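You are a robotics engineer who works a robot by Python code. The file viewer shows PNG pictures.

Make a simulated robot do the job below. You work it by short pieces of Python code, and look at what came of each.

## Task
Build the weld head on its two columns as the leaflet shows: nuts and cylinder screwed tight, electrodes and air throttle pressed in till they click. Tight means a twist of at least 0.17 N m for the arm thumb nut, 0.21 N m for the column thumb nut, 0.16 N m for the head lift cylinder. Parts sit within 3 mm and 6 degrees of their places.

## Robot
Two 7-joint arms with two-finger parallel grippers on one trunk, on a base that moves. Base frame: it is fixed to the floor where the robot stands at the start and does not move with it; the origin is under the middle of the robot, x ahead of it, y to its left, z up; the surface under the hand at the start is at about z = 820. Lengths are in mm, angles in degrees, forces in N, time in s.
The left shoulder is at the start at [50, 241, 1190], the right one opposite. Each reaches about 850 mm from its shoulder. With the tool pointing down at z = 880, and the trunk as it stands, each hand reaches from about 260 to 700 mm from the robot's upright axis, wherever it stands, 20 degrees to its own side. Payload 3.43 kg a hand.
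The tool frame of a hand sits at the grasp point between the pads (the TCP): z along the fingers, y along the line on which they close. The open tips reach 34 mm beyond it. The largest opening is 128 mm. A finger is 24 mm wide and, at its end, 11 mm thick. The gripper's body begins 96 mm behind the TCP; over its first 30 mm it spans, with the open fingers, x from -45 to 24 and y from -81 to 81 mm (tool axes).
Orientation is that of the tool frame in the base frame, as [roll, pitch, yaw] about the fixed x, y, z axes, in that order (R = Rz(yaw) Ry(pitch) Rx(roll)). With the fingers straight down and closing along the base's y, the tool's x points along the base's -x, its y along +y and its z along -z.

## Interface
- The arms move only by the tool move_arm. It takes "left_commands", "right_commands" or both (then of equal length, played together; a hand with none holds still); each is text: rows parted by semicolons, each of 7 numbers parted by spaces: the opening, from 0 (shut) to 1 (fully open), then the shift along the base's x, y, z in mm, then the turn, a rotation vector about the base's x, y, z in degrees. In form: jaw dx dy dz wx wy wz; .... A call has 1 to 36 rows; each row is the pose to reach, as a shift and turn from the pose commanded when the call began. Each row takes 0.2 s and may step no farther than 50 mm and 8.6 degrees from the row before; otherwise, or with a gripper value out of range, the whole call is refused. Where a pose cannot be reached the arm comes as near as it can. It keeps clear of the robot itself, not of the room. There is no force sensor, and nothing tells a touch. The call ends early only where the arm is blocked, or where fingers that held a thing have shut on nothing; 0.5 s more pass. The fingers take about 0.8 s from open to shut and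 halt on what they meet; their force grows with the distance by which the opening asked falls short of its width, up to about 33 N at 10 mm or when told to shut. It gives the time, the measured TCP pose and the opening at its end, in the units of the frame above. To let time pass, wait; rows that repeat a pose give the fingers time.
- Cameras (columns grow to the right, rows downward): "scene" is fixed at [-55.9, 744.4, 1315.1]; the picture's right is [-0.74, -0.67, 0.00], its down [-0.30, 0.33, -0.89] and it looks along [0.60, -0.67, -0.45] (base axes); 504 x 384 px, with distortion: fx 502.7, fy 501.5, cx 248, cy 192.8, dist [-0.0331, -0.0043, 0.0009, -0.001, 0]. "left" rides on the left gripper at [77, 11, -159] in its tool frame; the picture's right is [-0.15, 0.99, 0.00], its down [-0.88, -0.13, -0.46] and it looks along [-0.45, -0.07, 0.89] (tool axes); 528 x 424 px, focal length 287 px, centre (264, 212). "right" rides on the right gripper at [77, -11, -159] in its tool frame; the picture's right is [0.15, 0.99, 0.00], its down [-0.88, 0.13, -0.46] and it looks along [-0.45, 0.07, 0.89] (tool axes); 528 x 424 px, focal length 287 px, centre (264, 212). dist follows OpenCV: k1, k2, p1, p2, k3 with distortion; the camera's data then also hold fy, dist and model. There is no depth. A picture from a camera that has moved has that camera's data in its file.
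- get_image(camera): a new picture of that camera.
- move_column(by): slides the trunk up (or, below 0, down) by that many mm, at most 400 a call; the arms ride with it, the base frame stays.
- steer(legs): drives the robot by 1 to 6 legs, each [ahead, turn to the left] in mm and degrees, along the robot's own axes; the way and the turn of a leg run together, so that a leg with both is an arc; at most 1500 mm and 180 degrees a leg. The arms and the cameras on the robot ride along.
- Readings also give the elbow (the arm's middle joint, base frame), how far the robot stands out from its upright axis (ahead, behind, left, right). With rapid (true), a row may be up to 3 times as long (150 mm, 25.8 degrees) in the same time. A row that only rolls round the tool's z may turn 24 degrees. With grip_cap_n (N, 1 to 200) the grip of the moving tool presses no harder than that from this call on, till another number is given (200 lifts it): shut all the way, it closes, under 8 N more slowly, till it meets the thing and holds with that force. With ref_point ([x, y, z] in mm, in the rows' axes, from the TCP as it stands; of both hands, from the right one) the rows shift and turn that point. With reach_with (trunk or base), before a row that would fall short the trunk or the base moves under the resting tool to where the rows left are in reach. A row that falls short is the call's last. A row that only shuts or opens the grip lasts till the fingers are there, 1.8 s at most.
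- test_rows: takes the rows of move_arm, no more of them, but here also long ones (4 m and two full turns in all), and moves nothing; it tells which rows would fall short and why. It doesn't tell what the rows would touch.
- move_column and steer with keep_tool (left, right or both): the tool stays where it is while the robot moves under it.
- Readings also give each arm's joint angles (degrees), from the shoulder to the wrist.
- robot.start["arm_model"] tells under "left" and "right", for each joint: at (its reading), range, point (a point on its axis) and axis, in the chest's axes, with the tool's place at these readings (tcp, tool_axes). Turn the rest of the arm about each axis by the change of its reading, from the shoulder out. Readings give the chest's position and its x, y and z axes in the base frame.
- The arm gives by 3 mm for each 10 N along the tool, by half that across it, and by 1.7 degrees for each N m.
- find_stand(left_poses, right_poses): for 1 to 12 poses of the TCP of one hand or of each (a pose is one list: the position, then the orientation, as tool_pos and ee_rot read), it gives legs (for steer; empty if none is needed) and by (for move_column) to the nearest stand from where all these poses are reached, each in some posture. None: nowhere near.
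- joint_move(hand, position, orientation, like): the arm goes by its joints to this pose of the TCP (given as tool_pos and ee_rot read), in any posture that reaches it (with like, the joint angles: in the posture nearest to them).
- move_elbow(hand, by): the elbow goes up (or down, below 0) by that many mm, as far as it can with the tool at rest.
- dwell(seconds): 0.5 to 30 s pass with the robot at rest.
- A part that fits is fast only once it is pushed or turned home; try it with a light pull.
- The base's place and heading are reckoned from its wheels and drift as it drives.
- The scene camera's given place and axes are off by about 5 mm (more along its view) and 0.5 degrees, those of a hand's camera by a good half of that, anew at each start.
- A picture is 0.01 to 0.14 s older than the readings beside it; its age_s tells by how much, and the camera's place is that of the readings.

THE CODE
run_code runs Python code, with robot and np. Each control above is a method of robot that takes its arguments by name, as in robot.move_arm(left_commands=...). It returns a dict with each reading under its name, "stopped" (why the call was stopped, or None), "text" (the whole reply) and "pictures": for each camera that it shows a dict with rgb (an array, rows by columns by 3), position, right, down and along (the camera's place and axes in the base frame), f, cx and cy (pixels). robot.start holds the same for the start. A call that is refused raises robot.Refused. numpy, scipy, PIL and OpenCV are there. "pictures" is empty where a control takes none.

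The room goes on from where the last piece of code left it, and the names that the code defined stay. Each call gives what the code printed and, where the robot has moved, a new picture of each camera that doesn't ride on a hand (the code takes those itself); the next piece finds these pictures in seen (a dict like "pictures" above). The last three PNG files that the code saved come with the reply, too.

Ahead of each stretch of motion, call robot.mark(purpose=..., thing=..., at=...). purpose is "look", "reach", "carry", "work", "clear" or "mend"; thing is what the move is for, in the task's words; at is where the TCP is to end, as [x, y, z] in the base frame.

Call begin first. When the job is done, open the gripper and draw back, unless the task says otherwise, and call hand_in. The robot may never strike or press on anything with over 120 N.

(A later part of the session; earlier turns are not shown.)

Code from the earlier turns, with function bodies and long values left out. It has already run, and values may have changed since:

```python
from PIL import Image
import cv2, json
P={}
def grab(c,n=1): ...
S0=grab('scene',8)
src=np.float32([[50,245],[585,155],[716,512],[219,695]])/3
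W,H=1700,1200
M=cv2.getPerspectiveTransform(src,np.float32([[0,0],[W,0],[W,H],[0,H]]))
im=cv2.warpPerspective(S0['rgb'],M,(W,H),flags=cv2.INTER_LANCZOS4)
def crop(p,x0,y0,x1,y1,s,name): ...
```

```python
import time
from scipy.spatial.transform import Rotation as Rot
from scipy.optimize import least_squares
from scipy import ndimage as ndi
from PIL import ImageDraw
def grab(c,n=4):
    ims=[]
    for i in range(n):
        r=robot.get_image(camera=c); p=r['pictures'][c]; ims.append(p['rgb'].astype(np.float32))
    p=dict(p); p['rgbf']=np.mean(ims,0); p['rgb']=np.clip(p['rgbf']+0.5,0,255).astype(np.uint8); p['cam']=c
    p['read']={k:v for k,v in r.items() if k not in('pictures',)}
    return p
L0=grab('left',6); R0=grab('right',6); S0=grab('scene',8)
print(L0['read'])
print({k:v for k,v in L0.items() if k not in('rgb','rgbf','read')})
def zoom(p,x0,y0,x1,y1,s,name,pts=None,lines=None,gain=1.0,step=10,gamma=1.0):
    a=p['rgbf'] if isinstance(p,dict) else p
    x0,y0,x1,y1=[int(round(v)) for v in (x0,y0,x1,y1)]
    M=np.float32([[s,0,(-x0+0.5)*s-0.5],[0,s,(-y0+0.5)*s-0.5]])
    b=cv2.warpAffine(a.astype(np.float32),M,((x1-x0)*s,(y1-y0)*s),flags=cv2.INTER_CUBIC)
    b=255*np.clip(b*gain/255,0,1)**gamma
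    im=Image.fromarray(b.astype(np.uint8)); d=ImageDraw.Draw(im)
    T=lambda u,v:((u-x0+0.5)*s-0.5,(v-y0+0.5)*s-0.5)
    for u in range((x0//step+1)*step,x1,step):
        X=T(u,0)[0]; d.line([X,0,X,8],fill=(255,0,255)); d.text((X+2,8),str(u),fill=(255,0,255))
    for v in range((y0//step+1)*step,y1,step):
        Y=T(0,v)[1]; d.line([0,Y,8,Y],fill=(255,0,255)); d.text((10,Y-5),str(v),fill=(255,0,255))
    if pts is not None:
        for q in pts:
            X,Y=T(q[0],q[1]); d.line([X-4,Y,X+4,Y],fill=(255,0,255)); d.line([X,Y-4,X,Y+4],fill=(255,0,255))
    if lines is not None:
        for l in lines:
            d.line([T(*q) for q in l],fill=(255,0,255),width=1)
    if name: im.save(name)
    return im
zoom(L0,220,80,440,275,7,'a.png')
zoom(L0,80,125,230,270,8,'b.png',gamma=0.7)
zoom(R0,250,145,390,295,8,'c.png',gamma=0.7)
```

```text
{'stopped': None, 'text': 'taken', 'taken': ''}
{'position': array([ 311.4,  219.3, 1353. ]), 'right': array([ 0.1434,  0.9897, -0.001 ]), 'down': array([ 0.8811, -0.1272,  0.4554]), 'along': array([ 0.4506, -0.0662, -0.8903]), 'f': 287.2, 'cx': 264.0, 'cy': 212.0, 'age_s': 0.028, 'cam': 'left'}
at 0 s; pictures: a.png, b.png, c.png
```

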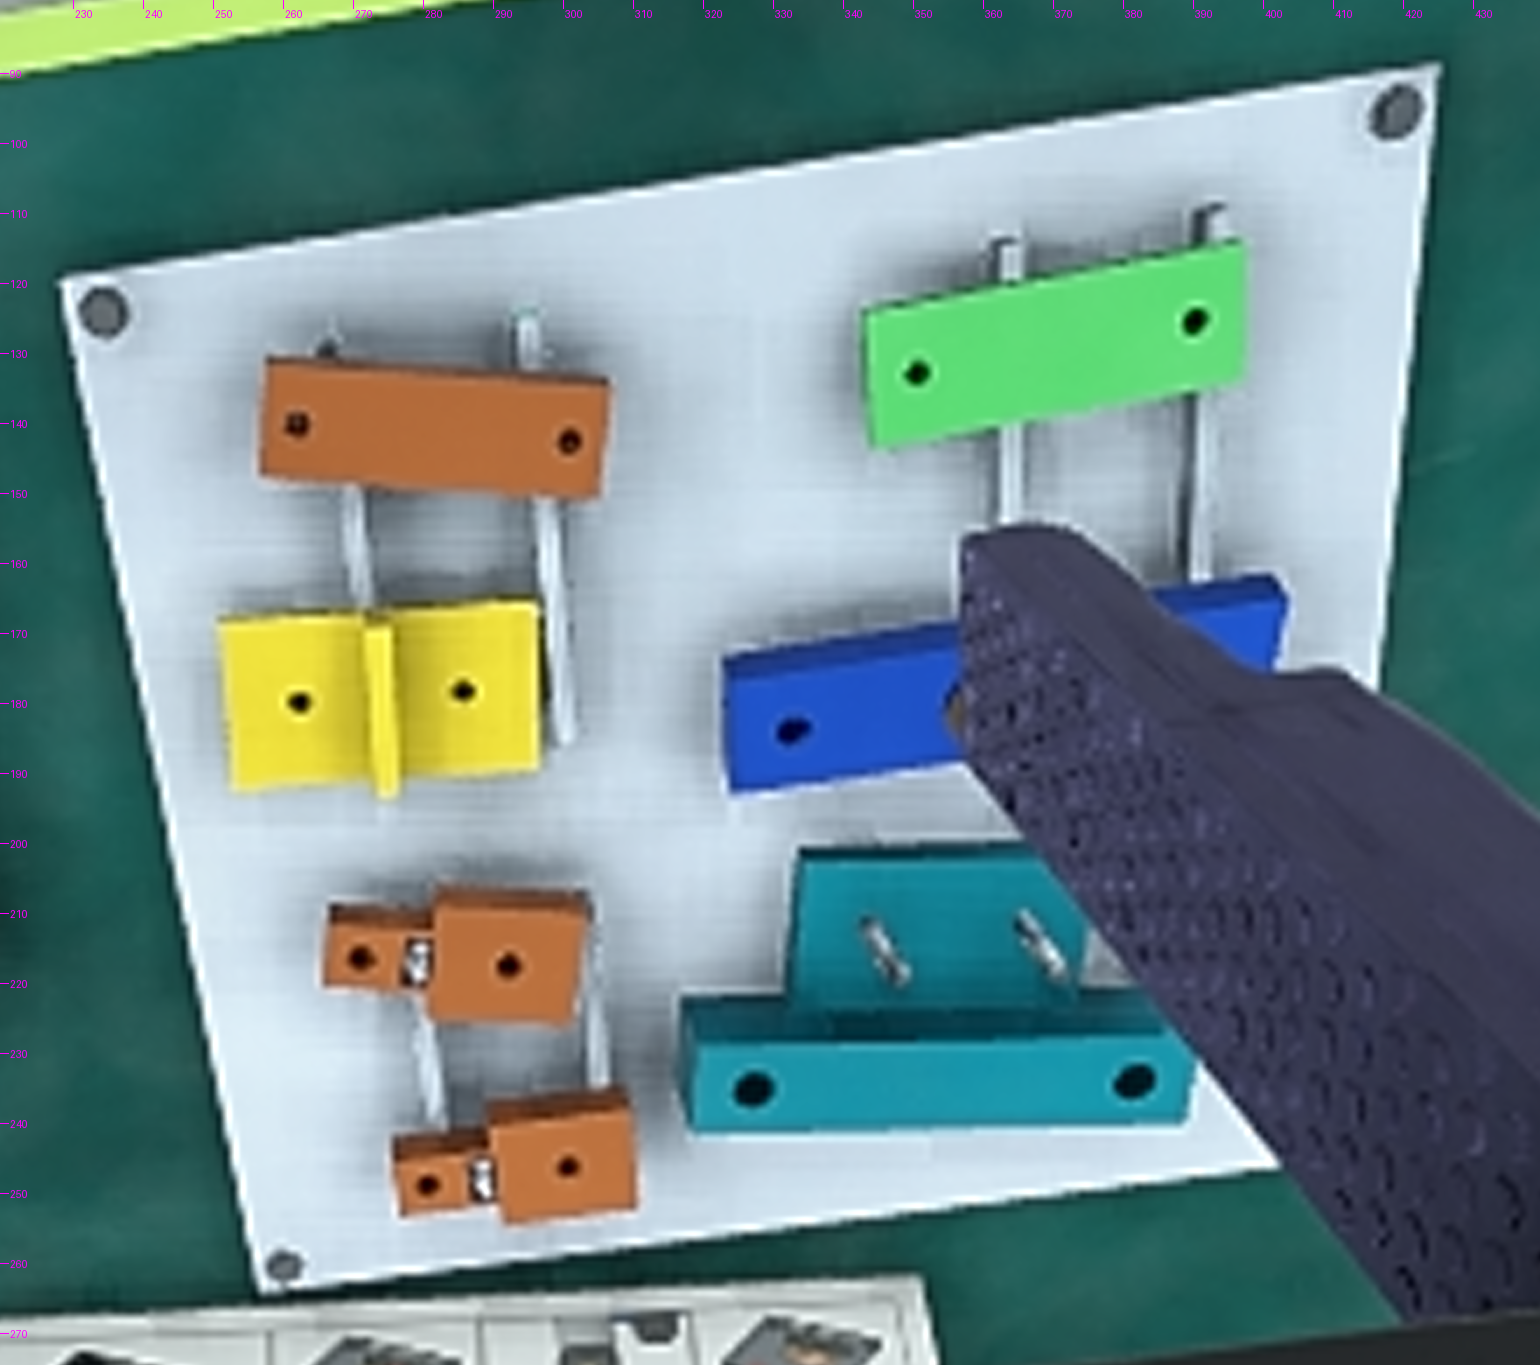

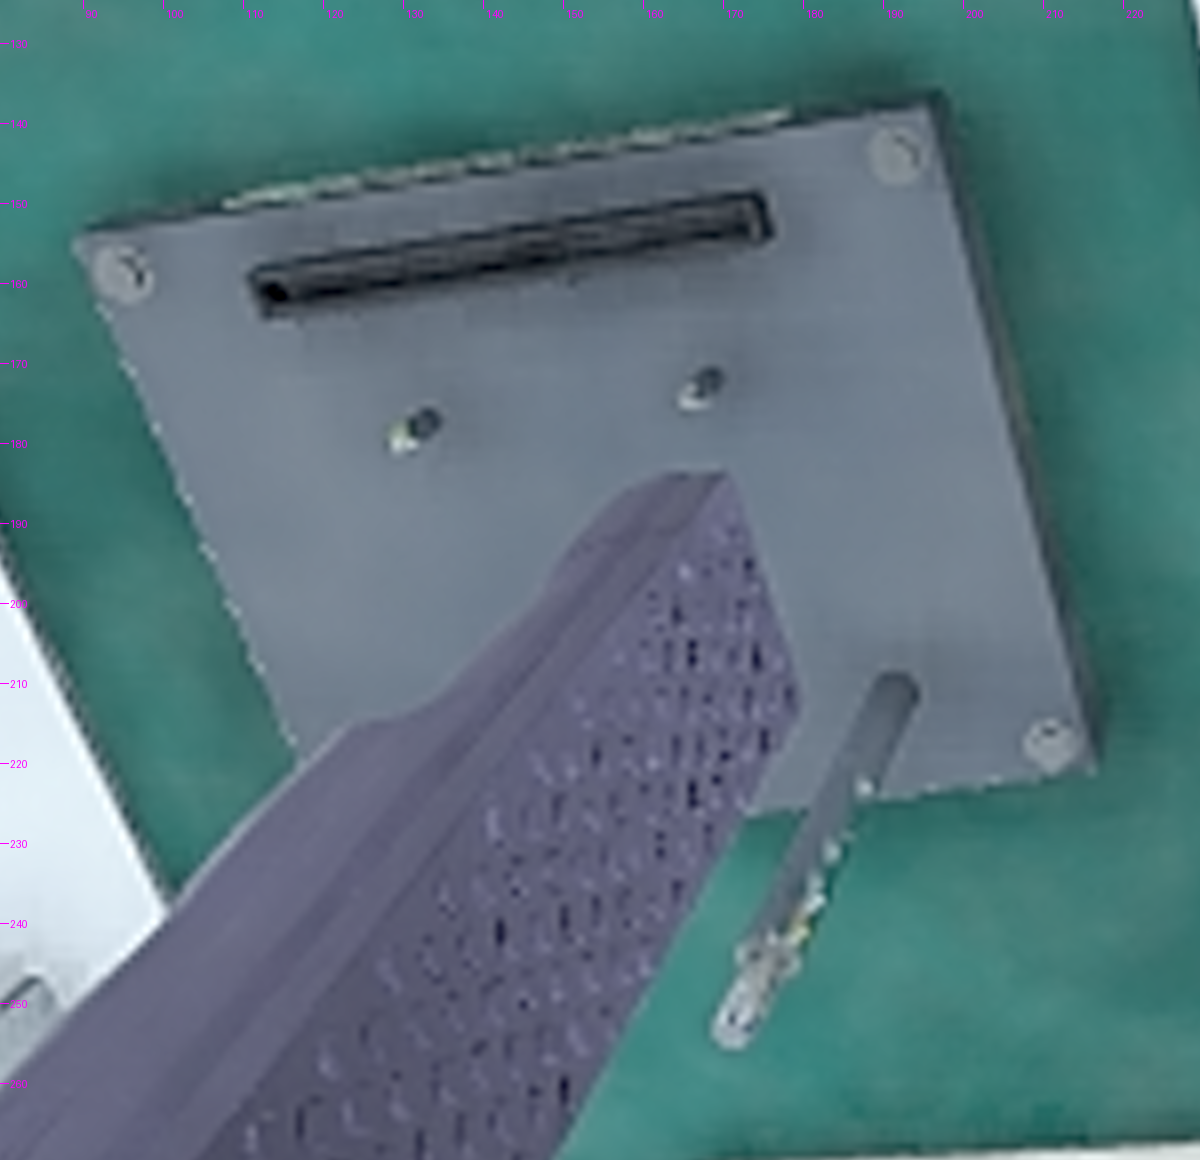

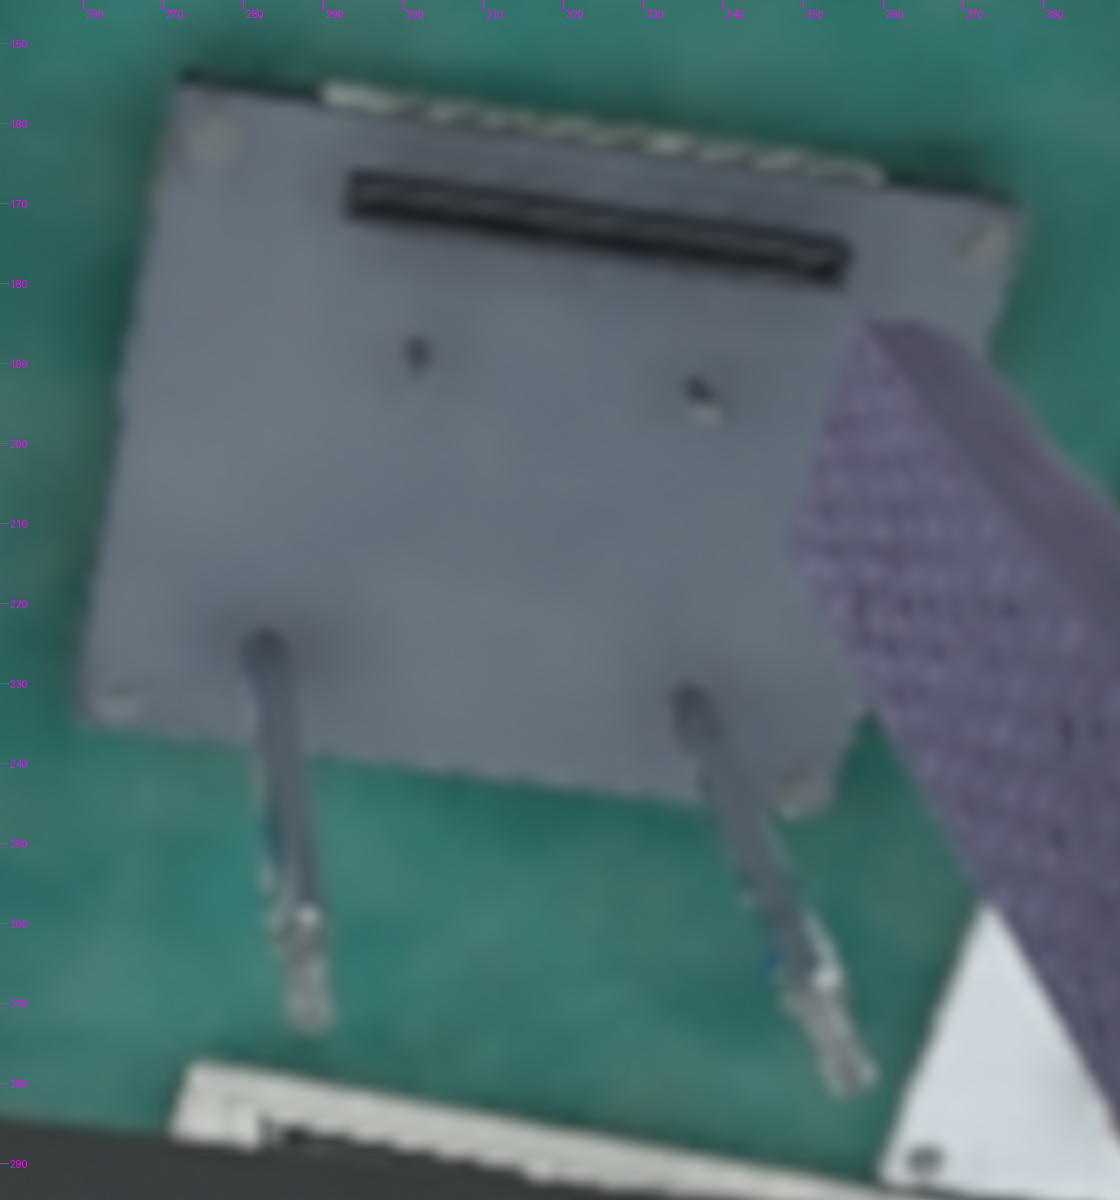

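```python
V={'S0':S0,'L0':L0,'R0':R0}
CAL={c:np.zeros(6) for c in ['scene','left','right']}
VC={}
def orth(R):
    U,_,Vt=np.linalg.svd(R); return U@Vt
def campose(p,cal=None,vc=None):
    if '_R' not in p: p['_R']=orth(np.array([p['right'],p['down'],p['along']]).T)
    R=p['_R']; t=np.array(p['position'],float)
    c=CAL[p['cam']] if cal is None else cal
    t=t+R@c[:3]; R=R@Rot.from_rotvec(np.radians(c[3:])).as_matrix()
    if vc is None: vc=p.get('vc')
    if vc is not None:
        dR=Rot.from_rotvec(np.radians(vc[3:])).as_matrix()
        piv=t+R[:,2]*177.
        t=piv+dR@(t-piv)+vc[:3]; R=dR@R
    return R,t
def proj(p,X,Rt=None):
    R,t=campose(p) if Rt is None else Rt
    X=np.asarray(X,float); Y=(X-t)@R
    x=Y[...,0]/Y[...,2]; y=Y[...,1]/Y[...,2]
    if 'dist' in p:
        k1,k2,p1,p2,k3=p['dist']; r2=x*x+y*y; k=1+k1*r2+k2*r2*r2+k3*r2**3
        x,y=x*k+2*p1*x*y+p2*(r2+2*x*x), y*k+p1*(r2+2*y*y)+2*p2*x*y
    return np.stack([p['f']*x+p['cx']-0.5,p.get('fy',p['f'])*y+p['cy']-0.5],-1)
def ray(p,uv):
    R,t=campose(p)
    uv=np.asarray(uv,float)+0.5
    if 'dist' in p:
        K=np.array([[p['f'],0,p['cx']],[0,p['fy'],p['cy']],[0,0,1]])
        x,y=cv2.undistortPoints(uv.reshape(1,1,2),K,np.array(p['dist']))[0,0]
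    else: x,y=(uv[0]-p['cx'])/p['f'],(uv[1]-p['cy'])/p['f']
    d=R@np.array([x,y,1]); return t,d/np.linalg.norm(d)
def onz(p,uv,z):
    t,d=ray(p,uv); return t+d*(z-t[2])/d[2]
def tri(obs):
    A=np.zeros((3,3)); b=np.zeros(3)
    for v,uv in obs.items():
        t,d=ray(V[v],uv); Q=np.eye(3)-np.outer(d,d); A+=Q; b+=Q@t
    return np.linalg.solve(A,b)
def blob(p,uv,r,sign=-1):
    g=p['rgbf'].sum(2); u,v=uv
    for it in range(5):
        R_=int(r+3); x0,y0=int(round(u))-R_,int(round(v))-R_
        sub=g[y0:y0+2*R_+1,x0:x0+2*R_+1]; yy,xx=np.mgrid[y0:y0+2*R_+1,x0:x0+2*R_+1]
        d=np.hypot(xx-u,yy-v); bg=np.median(sub[(d>r-0.5)&(d<r+1)])
        w=sign*(sub-bg); m=w[d<=r].max(); w=np.clip((w/m-0.15)/0.6,0,1)*(d<=r)
        u,v=(w*xx).sum()/w.sum(),(w*yy).sum()/w.sum()
    return np.array([u,v])
OBS={}
def ob(name,v,uv,r=None,sign=-1):
    if r: uv=blob(V[v],uv,r,sign)
    OBS.setdefault(name,{})[v]=np.array(uv,float)
def z2(X,Y,x0,y0,s): return ((X+0.5)/s-0.5+x0,(Y+0.5)/s-0.5+y0)
a=lambda X,Y:z2(X,Y,220,80,7); sl=lambda X,Y:z2(X,Y,10,190,5); sr=lambda X,Y:z2(X,Y,230,85,7); f3=lambda X,Y:z2(X,Y,0,0,3)
for n,l,s,r in [('g1',(917,372),(828,487),4),('g2',(1194,320),(654,598),4),('o1',(297,424),(1194,273),3.5),('o2',(569,440),(1028,340),3.5),
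 ('y1',(300,702),(1059,209),3.5),('y2',(463,691),(964,254),3.5),('b1',(792,730),(730,324),4),('t1',(753,1088),(581,169),5),('t2',(1134,1081),(294,276),5),
 ('a1e',(361,958),(906,127),3),('a1',(508,965),(808,160),3.5),('a2e',(428,1185),(752,72),3),('a2',(568,1166),(666,109),3.5),
 ('TL1',(104,312),(1343,306),5),('TL2',(1396,111),(596,801),5.5),('TL3',(284,1266),(789,47),3.5)]:
    ob(n,'L0',a(*l),r); ob(n,'S0',sl(*s),r if n[0]!='T' else None)
for n,q,r in [('o1',(1311,574),3.5),('o2',(1400,608),3.5),('g1',(1522,619),3.5),('y2',(1300,682),3.5),('b1',(1408,730),4),('TL1',(1243,506),4.5),('TL3',(1096,869),3),('t1',(1459,885),4),('TR1',(703,427),4.5),('TR2',(148,346),4.5),('TR3',(665,799),3)]:
    ob(n,'R0',f3(*q),r)
ob('b2','R0',f3(1561,748),4); ob('b2','S0',sl(452,471),4)
ob('TR1','L0',f3(160,457),4.5); ob('TR1','S0',sr(1013,716)); ob('TR2','S0',sr(1432,436)); ob('TR3','S0',sr(323,493))
b=lambda X,Y:z2(X,Y,80,125,8); c=lambda X,Y:z2(X,Y,250,145,8)
ob('cL','L0',b(732,1030)); ob('cL','R0',c(852,1078)); ob('cL','S0',sr(191,318))
ob('cR','R0',c(310,1015)); ob('cR','S0',sr(431,226))
ob('pL','L0',b(693,396)); ob('pL','R0',c(705,410)); ob('pL','S0',sr(465,793))
ob('pR','L0',b(403,440)); ob('pR','S0',sr(603,716))
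ob('s1','L0',f3(50,650),4); ob('s1','R0',f3(535,585),4); ob('s1','S0',sr(902,426))
ob('s2','L0',f3(43,767),4); ob('s2','R0',f3(450,692),4); ob('s2','S0',sr(781,332))
ob('w1','R0',f3(518,441),3); ob('w1','S0',sr(1113,584)); ob('w1','L0',f3(11,521))
ob('n1','R0',f3(428,448),3); ob('n1','S0',sr(1160,502))
ob('n2','R0',f3(340,434),3); ob('n2','S0',sr(1229,464))
ob('k1','R0',f3(253,450),3); ob('k1','S0',sr(1246,413))
ob('e1','R0',f3(563,799)); ob('e1','S0',sr(541,283)); ob('e1','L0',f3(168,840))
ob('e2','R0',f3(483,789)); ob('e2','S0',sr(621,251)); ob('e2','L0',f3(95,848))
np.set_printoptions(precision=2,suppress=True,linewidth=160)
PT={}
WT={}
def BA(verbose=True,extra=None,sv=(0.3,0.06)):
    names=[n for n in OBS if len(OBS[n])>=2]
    views=sorted({v for n in names for v in OBS[n] if V[v]['cam']!='scene'})
    allv=sorted({v for n in names for v in OBS[n]})
    cams=['scene','left','right']
    x0=np.concatenate([np.concatenate([CAL[c] for c in cams])]+[V[v].get('vc',np.zeros(6)) for v in views]+[PT.get(n,tri(OBS[n])) for n in names])
    o=18+6*len(views)
    idx={v:[i for i,n in enumerate(names) if v in OBS[n]] for v in allv}
    uvs={v:np.array([OBS[names[i]][v] for i in idx[v]]) for v in allv}
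    ws={v:np.array([WT.get((names[i],v),WT.get(names[i],1.0)) for i in idx[v]])[:,None] for v in allv}
    def f(x):
        res=[]; X=x[o:].reshape(-1,3)
        for i,c in enumerate(cams):
            s=np.array([4,4,7,.4,.4,.4]) if c=='scene' else np.array([2,2,3.5,.22,.22,.22])
            res.append(x[6*i:6*i+6]/s)
        for v in allv:
            p=V[v]; ci=cams.index(p['cam'])
            vc=x[18+6*views.index(v):24+6*views.index(v)] if v in views else np.zeros(6)
            if v in views: res.append(vc/np.array([sv[0]]*3+[sv[1]]*3))
            e=((proj(p,X[idx[v]],campose(p,x[6*ci:6*ci+6],vc))-uvs[v])*ws[v]/0.25).ravel()
            res.append(np.sign(e)*np.sqrt(2*4*(np.sqrt(1+e*e/4)-1)))
        if extra: res.append(np.array(extra(dict(zip(names,X))),float))
        return np.concatenate(res)
    s=least_squares(f,x0,x_scale='jac')
    x=s.x; C=np.linalg.pinv(s.jac.T@s.jac); sd=np.sqrt(np.diag(C))
    for i,c in enumerate(cams): CAL[c]=x[6*i:6*i+6].copy(); print(c,CAL[c],'sd',sd[6*i:6*i+6])
    for i,v in enumerate(views):
        V[v]['vc']=x[18+6*i:24+6*i].copy()
        if verbose is True: print(v,V[v]['vc'])
    for i,n in enumerate(names):
        PT[n]=x[o+3*i:o+3*i+3].copy()
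        if verbose is True or (verbose and n in verbose): print(n,PT[n],'sd',sd[o+3*i:o+3*i+3],{v:round(float(np.linalg.norm(proj(V[v],PT[n])-uv)),1) for v,uv in OBS[n].items()})
BA()
```

```text
scene [ 2.33  1.84 -5.68  0.02 -0.07  0.2 ] sd [2.4  2.85 4.56 0.16 0.14 0.16]
left [-0.93 -0.35  3.52 -0.    0.16  0.24] sd [1.61 1.52 2.31 0.16 0.15 0.14]
right [ 0.75  1.43 -2.54  0.11 -0.12 -0.07] sd [1.84 1.59 2.4  0.16 0.15 0.14]
L0 [ 0.   -0.02 -0.03  0.02 -0.   -0.01]
R0 [ 0.02  0.02  0.03 -0.01  0.01 -0.  ]
g1 [441.03 355.81 837.93] sd [2.29 2.54 3.5 ] {'L0': 0.1, 'S0': 0.0, 'R0': 0.1}
g2 [438.26 424.24 837.89] sd [2.33 2.83 3.5 ] {'L0': 0.1, 'S0': 0.1}
o1 [428.57 200.29 846.76] sd [2.18 2.07 3.39] {'L0': 0.1, 'S0': 0.2, 'R0': 0.1}
o2 [442.98 266.98 846.64] sd [2.23 2.24 3.42] {'L0': 0.1, 'S0': 0.1, 'R0': 0.1}
y1 [505.46 189.21 836.3 ] sd [2.44 2.15 3.57] {'L0': 0.1, 'S0': 0.1}
y2 [508.67 233.4  836.64] sd [2.42 2.21 3.52] {'L0': 0.1, 'S0': 0.1, 'R0': 0.1}
b1 [532.35 320.77 839.32] sd [2.53 2.48 3.56] {'L0': 0.1, 'S0': 0.2, 'R0': 0.2}
t1 [593.97 324.97 924.72] sd [2.73 2.49 3.39] {'L0': 19.9, 'S0': 23.7, 'R0': 1.8}
t2 [651.49 412.88 851.86] sd [3.08 2.93 3.67] {'L0': 0.1, 'S0': 0.1}
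a1e [580.14 195.72 847.  ] sd [2.72 2.21 3.61] {'L0': 0.1, 'S0': 0.1}
a1 [589.23 236.9  846.5 ] sd [2.76 2.3  3.61] {'L0': 0.0, 'S0': 0.0}
a2e [661.28 204.7  843.6 ] sd [3.16 2.33 3.76] {'L0': 0.5, 'S0': 0.5}
a2 [660.44 247.97 846.26] sd [3.1  2.4  3.72] {'L0': 0.1, 'S0': 0.1}
TL1 [398.58 154.97 824.01] sd [2.16 2.02 3.48] {'L0': 0.1, 'S0': 0.1, 'R0': 0.1}
TL2 [398.55 476.49 822.65] sd [2.32 3.05 3.56] {'L0': 0.1, 'S0': 0.0}
TL3 [700.81 154.86 823.64] sd [3.22 2.27 3.82] {'L0': 0.1, 'S0': 0.1, 'R0': 0.1}
TR1 [ 398.32 -185.49  826.02] sd [2.28 2.42 3.68] {'R0': 0.1, 'L0': 0.2, 'S0': 0.1}
TR2 [ 398.66 -508.15  826.39] sd [2.66 4.15 4.25] {'R0': 0.1, 'S0': 0.1}
TR3 [ 680.58 -186.25  825.11] sd [3.32 2.66 4.  ] {'R0': 0.0, 'S0': 0.0}
b2 [530.37 431.63 841.26] sd [2.63 2.9  3.61] {'R0': 0.2, 'S0': 0.1}
cL [548.67  40.4  983.9 ] sd [2.35 1.83 2.91] {'L0': 0.1, 'R0': 0.0, 'S0': 0.1}
cR [549.03 -69.82 983.99] sd [2.44 1.98 3.01] {'R0': 0.1, 'S0': 0.1}
pL [462.99  18.27 853.41] sd [2.27 1.97 3.44] {'L0': 0.6, 'R0': 0.4, 'S0': 0.7}
pR [462.32 -48.63 855.21] sd [2.34 2.19 3.57] {'L0': 0.1, 'S0': 0.1}
s1 [ 495.47 -272.68  874.63] sd [2.54 2.78 3.64] {'L0': 0.2, 'R0': 0.1, 'S0': 0.3}
s2 [ 577.98 -325.9   874.4 ] sd [2.91 3.11 3.79] {'L0': 0.1, 'R0': 0.1, 'S0': 0.1}
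w1 [ 422.38 -296.02  828.51] sd [2.43 2.9  3.85] {'R0': 0.1, 'S0': 0.3, 'L0': 0.2}
n1 [ 430.81 -344.93  841.04] sd [2.5  3.14 3.89] {'R0': 0.0, 'S0': 0.0}
n2 [ 429.81 -396.14  840.37] sd [2.56 3.43 3.98] {'R0': 0.1, 'S0': 0.1}
k1 [ 448.2 -448.5  840.2] sd [2.69 3.78 4.11] {'R0': 0.0, 'S0': 0.0}
e1 [ 629.66 -245.39  901.18] sd [3.   2.74 3.6 ] {'R0': 0.2, 'S0': 0.4, 'L0': 0.2}
e2 [ 629.07 -296.13  901.24] sd [3.07 2.97 3.67] {'R0': 0.1, 'S0': 0.5, 'L0': 0.2}
at 0 s; pictures: none, as the robot has not moved
```

```python
del OBS['t1']['R0']; PT.pop('t1')
for n in ['pL','pR','e1','e2','a2e','cL','cR']: WT[n]=0.5
def extra(X):
    r=[]
    for grp in [['TL1','TL2','TL3','TR1','TR2','TR3'],['g1','g2'],['o1','o2'],['y1','y2'],['t1','t2'],['a1','a2','a1e','a2e'],['cL','cR'],['pL','pR'],['s1','s2'],['n1','n2'],['e1','e2']]:
        for n in grp[1:]: r.append((X[n][2]-X[grp[0]][2])/(0.4 if n[0]=='T' else 0.1))
    return r
BA(extra=extra)
print('edge',onz(L0,f3(700,243),820),onz(R0,f3(700,283),820))
print('wheel',onz(L0,f3(330,68),80),onz(R0,f3(1150,105),80),onz(R0,f3(850,55),80))
D=[180,0,180]
print(robot.find_stand(left_poses=[[650,360,865]+D,[660,248,868]+D,[440,390,866]+D,[549,-15,1060]+D,[510,-37,940,180,0,90],[510,-37,940]+D,[462,-15,872]+D],
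  right_poses=[[630,-460,925]+D,[630,-390,1000]+D,[549,40,1040]+D,[549,-15,1140]+D,[425,-15,890]+D,[422,-296,858]+D]))
zoom(R0,30,100,250,285,6,'a.png')
```

```text
scene [ 1.67  0.68 -4.15 -0.05 -0.09  0.31] sd [2.4  2.68 4.47 0.09 0.13 0.1 ]
left [-0.48 -0.14  3.18  0.04  0.3   0.31] sd [1.62 1.55 2.29 0.14 0.12 0.13]
right [ 0.48  0.77 -2.19  0.02  0.13 -0.02] sd [1.85 1.6  2.37 0.14 0.12 0.13]
L0 [ 0.01 -0.01 -0.02  0.03 -0.   -0.01]
R0 [0.01 0.01 0.02 0.01 0.   0.01]
g1 [440.43 357.5  840.26] sd [2.2  2.27 3.39] {'L0': 0.1, 'S0': 0.0, 'R0': 0.1}
g2 [437.82 425.58 840.26] sd [2.23 2.58 3.39] {'L0': 0.1, 'S0': 0.1}
o1 [428.19 202.29 848.38] sd [2.09 1.75 3.31] {'L0': 0.1, 'S0': 0.2, 'R0': 0.0}
o2 [442.53 268.88 848.39] sd [2.14 1.94 3.31] {'L0': 0.0, 'S0': 0.0, 'R0': 0.1}
y1 [504.71 191.36 838.27] sd [2.35 1.81 3.4 ] {'L0': 0.1, 'S0': 0.2}
y2 [508.1  235.37 838.27] sd [2.35 1.91 3.4 ] {'L0': 0.1, 'S0': 0.1, 'R0': 0.1}
b1 [531.49 322.51 841.6 ] sd [2.48 2.21 3.42] {'L0': 0.0, 'S0': 0.1, 'R0': 0.1}
t1 [636.26 304.73 854.09] sd [2.96 2.25 3.4 ] {'L0': 0.0, 'S0': 0.1}
t2 [650.34 414.07 854.1 ] sd [3.08 2.7  3.4 ] {'L0': 0.0, 'S0': 0.1}
a1e [579.64 197.5  848.15] sd [2.67 1.89 3.41] {'L0': 0.1, 'S0': 0.1}
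a1 [588.44 238.69 848.14] sd [2.72 1.99 3.41] {'L0': 0.0, 'S0': 0.0}
a2e [658.04 207.37 848.13] sd [3.22 2.14 3.41] {'L0': 0.6, 'S0': 1.0}
a2 [659.26 249.74 848.14] sd [3.09 2.1  3.41] {'L0': 0.1, 'S0': 0.1}
TL1 [398.32 157.11 825.49] sd [2.03 1.66 3.43] {'L0': 0.1, 'S0': 0.1, 'R0': 0.2}
TL2 [398.18 477.71 825.4 ] sd [2.18 2.81 3.43] {'L0': 0.1, 'S0': 0.1}
TL3 [699.57 157.02 825.48] sd [3.23 1.98 3.46] {'L0': 0.1, 'S0': 0.1, 'R0': 0.2}
TR1 [ 398.4  -183.24  825.64] sd [2.16 2.27 3.42] {'R0': 0.1, 'L0': 0.1, 'S0': 0.1}
TR2 [ 398.89 -504.99  825.53] sd [2.53 4.07 3.45] {'R0': 0.1, 'S0': 0.1}
TR3 [ 679.96 -183.62  825.52] sd [3.28 2.5  3.46] {'R0': 0.1, 'S0': 0.1}
b2 [529.09 433.16 844.15] sd [2.59 2.67 3.46] {'R0': 0.0, 'S0': 0.0}
cL [548.4   42.13 984.18] sd [2.41 1.73 2.79] {'L0': 0.1, 'R0': 0.1, 'S0': 0.1}
cR [548.76 -68.12 984.18] sd [2.52 1.96 2.79] {'R0': 0.1, 'S0': 0.2}
pL [462.54  20.55 854.79] sd [2.26 1.79 3.39] {'L0': 0.7, 'R0': 0.6, 'S0': 0.6}
pR [462.5  -46.91 854.79] sd [2.36 2.11 3.39] {'L0': 0.2, 'S0': 0.3}
s1 [ 495.38 -270.37  874.12] sd [2.47 2.68 3.28] {'L0': 0.2, 'R0': 0.1, 'S0': 0.2}
s2 [ 577.58 -323.19  874.12] sd [2.85 3.01 3.28] {'L0': 0.0, 'R0': 0.0, 'S0': 0.0}
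w1 [ 422.34 -293.41  828.21] sd [2.33 2.81 3.5 ] {'R0': 0.1, 'S0': 0.2, 'L0': 0.1}
n1 [ 431.  -342.5  840.3] sd [2.4  3.07 3.45] {'R0': 0.0, 'S0': 0.1}
n2 [ 429.74 -393.1   840.3 ] sd [2.46 3.37 3.45] {'R0': 0.1, 'S0': 0.1}
k1 [ 448.2  -445.46  839.67] sd [2.6  3.77 3.59] {'R0': 0.0, 'S0': 0.0}
e1 [ 629.28 -243.05  900.91] sd [3.09 2.75 3.27] {'R0': 0.2, 'S0': 0.4, 'L0': 0.3}
e2 [ 628.65 -293.61  900.91] sd [3.13 2.99 3.27] {'R0': 0.1, 'S0': 0.4, 'L0': 0.3}
edge [329.12 167.83 820.  ] [ 318.84 -193.95  820.  ]
wheel [  91.98 -316.58   80.  ] [100.99 281.47  80.  ] [ 104.82 -100.04   80.  ]
{'stopped': None, 'text': 'legs: None\nby: None', 'legs': None, 'by': None, 'pictures': {}}
at 0 s; pictures: scene, a.png
```

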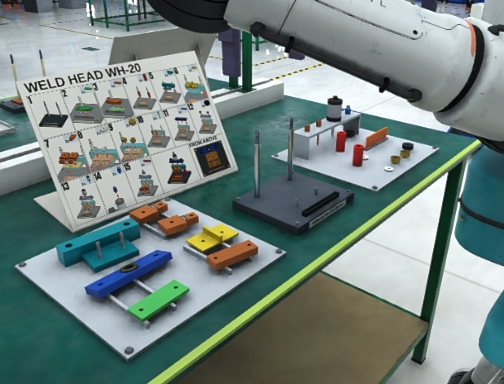

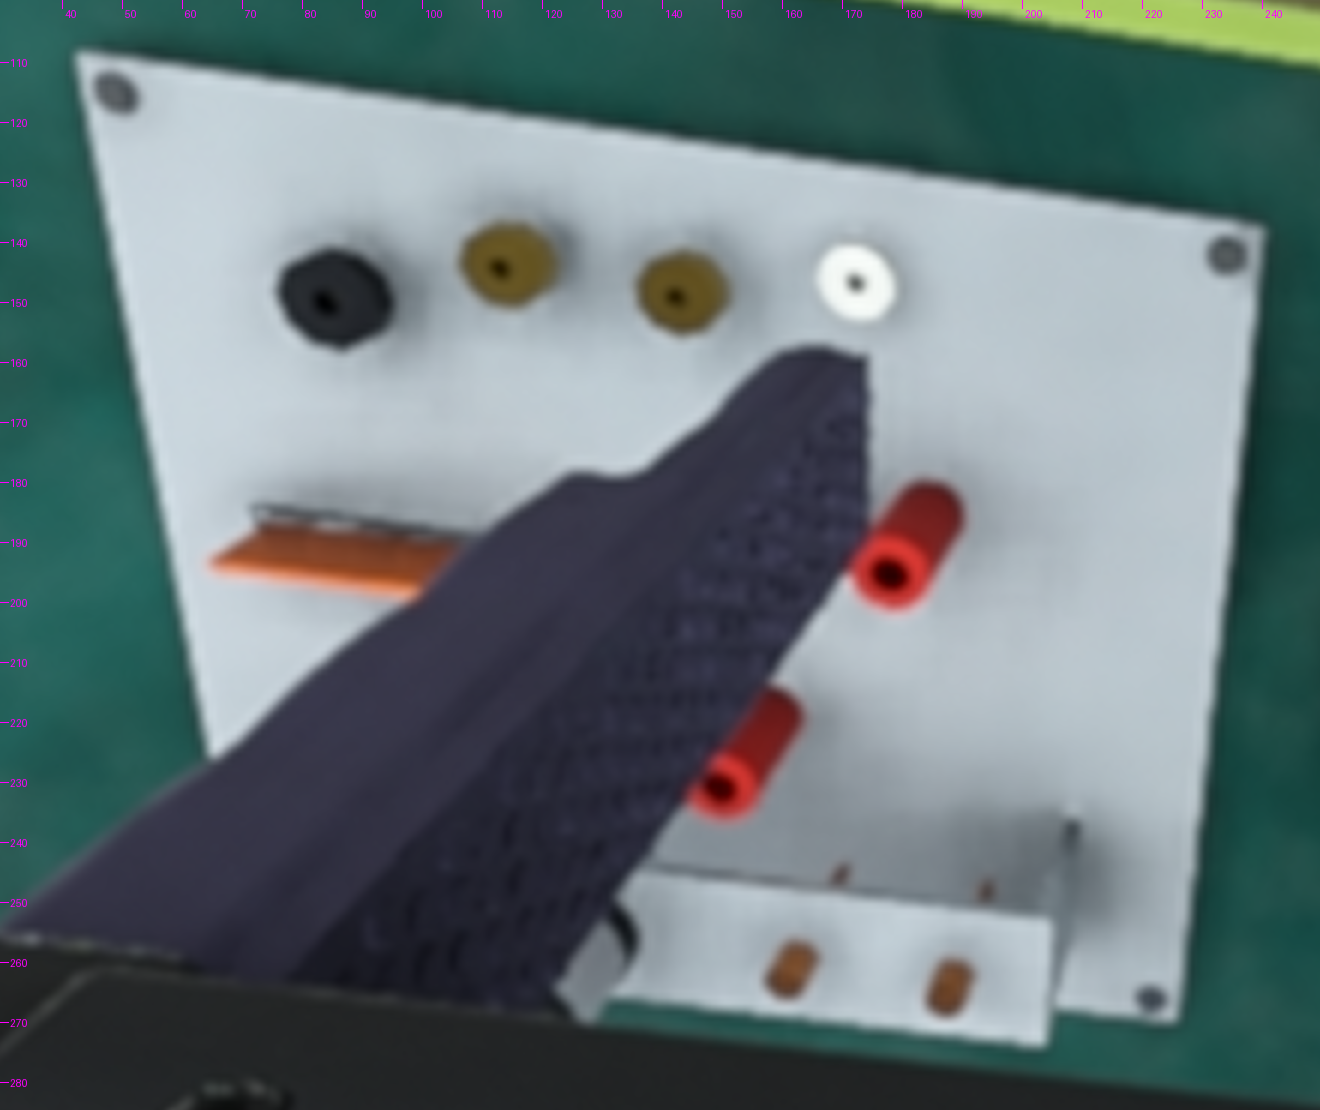

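```python
AM=robot.start['arm_model']
def FK(h,q):
    m=AM[h]; R=np.eye(3); t=np.zeros(3); pts=[]
    for i in range(7):
        pnt=np.array(m['point'][i]); ax=np.array(m['axis'][i]); ax/=np.linalg.norm(ax)
        pts.append(R@pnt+t)
        Ri=Rot.from_rotvec(ax*np.radians(q[i]-m['at'][i])).as_matrix()
        t=t+R@(pnt-Ri@pnt); R=R@Ri
    return R@np.array(m['tcp'])+t, R@orth(np.array(m['tool_axes']).T), pts
def Rdown(yaw=0,tilt=None):
    R=Rot.from_euler('z',yaw,degrees=True).as_matrix()@np.diag([-1.,1,-1])
    if tilt is not None: R=Rot.from_rotvec(np.radians(tilt)).as_matrix()@R
    return R
def IK(h,p,R,chest,q0=None,margin=3):
    m=AM[h]; lo=np.array(m['range'])[:,0]+margin; hi=np.array(m['range'])[:,1]-margin
    q0=np.clip(np.array(m['at'] if q0 is None else q0,float),lo+.1,hi-.1)
    def f(q):
        pp,RR,_=FK(h,q)
        return np.concatenate([pp+chest-p,200*Rot.from_matrix(RR@R.T).as_rotvec(),0.003*(q-q0)])
    s=least_squares(f,q0,bounds=(lo,hi)); return s.x,np.linalg.norm(s.fun[:6])
tests=[('left',[643,360,865],0),('left',[659,248,868],0),('left',[440,390,866],0),('left',[549,-13,1040],0),('left',[510,-35,940],-90),('left',[510,-35,940],0),('left',[462,-13,872],0),('left',[549,-68,1030],0),
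 ('right',[630,-460,925],0),('right',[630,-390,1000],0),('right',[549,42,1040],0),('right',[549,42,900],0),('right',[549,-13,1140],0),('right',[425,-13,890],90),('right',[422,-293,858],0)]
for ch in [(0,0,1190),(0,0,1120),(50,0,1190),(70,0,1190),(70,0,1230)]:
    print(ch)
    for h,p,y in tests:
        q,e=IK(h,np.array(p),Rdown(y),np.array(ch))
        if ch[0]==70 and ch[2]==1190 or e>0.5 or q[3]<35: print('  ',h,p,y,np.round(q),round(e,1))
print(robot.find_stand(left_poses=[[650,360,865]+D,[660,248,868]+D,[440,390,866]+D,[549,-15,1060]+D,[510,-37,940]+D,[462,-15,872]+D])['text'])
print(robot.find_stand(right_poses=[[630,-460,925]+D,[630,-390,1000]+D,[549,40,1040]+D,[549,-15,1140]+D,[425,-15,890]+D,[422,-296,858]+D])['text'])
```

```text
(0, 0, 1190)
   left [643, 360, 865] 0 [ 82.  15. -97.   8.  98. -81.  -7.] 0.1
   left [659, 248, 868] 0 [ 82.   4. -96.   8.  95. -81.   3.] 2.5
   right [630, -460, 925] 0 [ 87.  24. -84.   8.  85. -86. -17.] 6.0
   right [630, -390, 1000] 0 [ 95.  29. -91.  29.  91. -94.   0.] 0.0
(0, 0, 1120)
   left [643, 360, 865] 0 [ 90.  23. -97.  24.  96. -87.   1.] 0.0
   left [659, 248, 868] 0 [ 90.   9. -97.  17.  97. -87.   8.] 0.0
   left [549, -68, 1030] 0 [ 107.  -19.  -92.   24.  103. -101.   44.] 0.0
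   right [630, -460, 925] 0 [ 94.  24. -83.   8.  82. -93. -17.] 6.4
   right [630, -390, 1000] 0 [ 102.   22.  -93.   15.   91. -101.   -6.] 0.0
   right [549, 42, 1040] 0 [ 106.  -12.  -86.   34.   98. -103.   48.] 0.0
   right [549, -13, 1140] 0 [ 117.  -11.  -91.   23.  107. -112.   37.] 0.0
(50, 0, 1190)
(70, 0, 1190)
   left [643, 360, 865] 0 [ 84.  43. -98.  62.  92. -78.  19.] 0.0
   left [659, 248, 868] 0 [ 85.  30. -98.  61.  91. -79.  31.] 0.0
   left [440, 390, 866] 0 [  88.   80. -105.  115.   83.  -75.   36.] 0.0
   left [549, -13, 1040] 0 [102.   7. -91.  76. 101. -93.  69.] 0.0
   left [510, -35, 940] -90 [ 92.   6. -95.  85.  92. -86. -12.] 0.0
   left [510, -35, 940] 0 [ 92.   6. -96.  85.  93. -85.  78.] 0.0
   left [462, -13, 872] 0 [ 85.  11. -99.  97.  83. -81.  87.] 0.0
   left [549, -68, 1030] 0 [101.  -3. -92.  66. 101. -92.  69.] 0.0
   right [630, -460, 925] 0 [ 86.  51. -89.  57.  89. -87.   6.] 0.0
   right [630, -390, 1000] 0 [ 93.  49. -87.  66.  90. -96.  17.] 0.0
   right [549, 42, 1040] 0 [ 99.   2. -86.  71.  97. -97.  70.] 0.0
   right [549, 42, 900] 0 [ 86.   2. -94.  72.  87. -85.  70.] 0.0
   right [549, -13, 1140] 0 [ 107.    8.  -80.   71.  102. -107.   66.] 0.0
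   right [425, -13, 890] 90 [ 85.  17. -97. 109.  83. -84.   3.] 0.0
   right [422, -293, 858] 0 [ 77.  70. -95. 124.  76. -78.  56.] 0.0
(70, 0, 1230)
legs: [[0.0, -90.0], [-75.0, 0.0], [0.0, 60.0]]
by: 0.0
legs: [[0.0, -90.0], [75.0, 0.0], [0.0, 120.0]]
by: 0.0
at 0 s; pictures: scene
```

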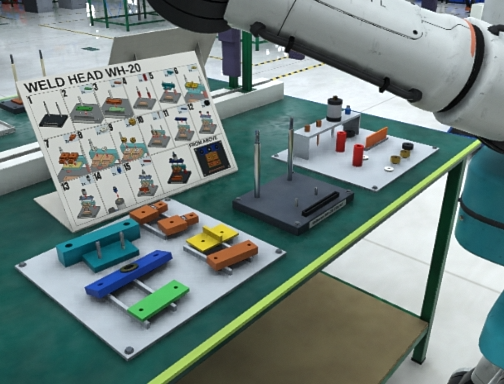

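```python
CMD={}
def Rrpy(e): return Rot.from_euler('xyz',e,degrees=True).as_matrix()
for h in ['left','right']:
    CMD[h]=dict(p=np.array(robot.start[h+'_tool_pos']),R=Rrpy(robot.start[h+'_ee_rot']),g=128.)
def rowstr(h,poses):
    c=CMD[h]; out=[]
    for p,R,g in poses:
        w=np.degrees(Rot.from_matrix(R@c['R'].T).as_rotvec())
        out.append(' '.join(f'{v:.4f}' for v in [np.clip(g/128,0,1),*(np.array(p)-c['p']),*w]))
    return '; '.join(out)
for h,p,y in tests:
    p=np.array(p)-[60,0,0]
    mid=CMD[h]['p']*[1,1,0]+[0,0,1080]
    r=robot.test_rows(**{h+'_commands':rowstr(h,[(mid,Rdown(0),128),(p,Rdown(y),60)])})
    print(h,p,y,r['text'][:300])
for uv in [(455,228),(460,190),(466,160),(480,340),(450,380)]:
    t,d=ray(S0,uv); s=-t[1]/d[1]; print(uv,t+s*d)
```

```text
left [583 360 865] 0 every row is in reach
left [599 248 868] 0 every row is in reach
left [380 390 866] 0 every row is in reach
left [ 489  -13 1040] 0 every row is in reach
left [450 -35 940] -90 every row is in reach
left [450 -35 940] 0 every row is in reach
left [402 -13 872] 0 every row is in reach
left [ 489  -68 1030] 0 every row is in reach
right [ 570 -460  925] 0 every row is in reach
right [ 570 -390 1000] 0 every row is in reach
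right [ 489   42 1040] 0 every row is in reach
right [489  42 900] 0 every row is in reach
right [ 489  -13 1140] 0 every row is in reach
right [365 -13 890] 90 every row is in reach
right [ 362 -293  858] 0 every row is in reach
(455, 228) [157.21   0.   896.55]
(460, 190) [161.59   0.   964.47]
(466, 160) [ 161.73    0.   1015.8 ]
(480, 340) [ 77.31   0.   704.22]
(450, 380) [108.33   0.   586.85]
at 0 s; pictures: scene
```

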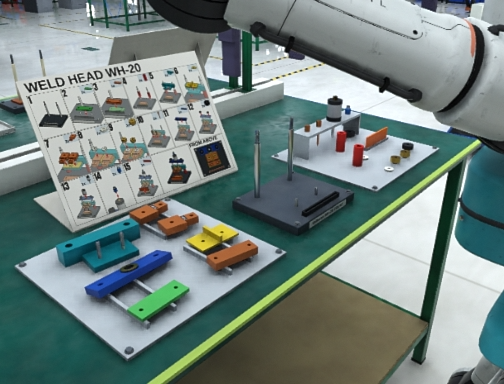

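```python
robot.mark(purpose='reach',thing='parts on the trays',at=[448,206,1194])
r=robot.steer(legs=[[60,0]])
print(r['text'])
LAST=r
V['L1']=L1=grab('left',6); V['R1']=R1=grab('right',6)
print(L1['position'],R1['position'])
zoom(L1,0,40,450,290,4,'a.png',step=20)
zoom(R1,0,60,528,310,3,'b.png',step=20)
```

```text
time: 1.3
left_tool_pos: [449.6, 206.4, 1193.9]
left_ee_rot: [-180.0, 0.1, -179.9]
left_finger_gap: 127.7
left_joint angles: [117.1, 44.5, -79.1, 101.5, 117.0, -114.0, 64.9]
left_elbow: [318.1, 442.9, 1300.1]
right_tool_pos: [407.7, -138.2, 1184.4]
right_ee_rot: [-179.9, -0.1, -180.0]
right_finger_gap: 128.2
right_joint angles: [109.5, 34.8, -67.7, 108.5, 118.3, -114.8, 83.3]
right_elbow: [357.4, -403.4, 1286.4]
trunk travel left (down, up): [-361.0, 40.0]
robot x, y, heading: [64.3, 0.5, -0.0]
stands out: [435.0, 280.0, 511.0, 470.0]
chest position: [61.0, 1.7, 1189.3]
chest axes: [[1.0, 0.0, -0.0006], [0.0, 1.0, 0.0], [0.0006, 0.0, 1.0]]
[ 372.3  218.8 1353.1] [ 330.3 -150.7 1342.2]
at 1 s; pictures: scene, a.png, b.png
```

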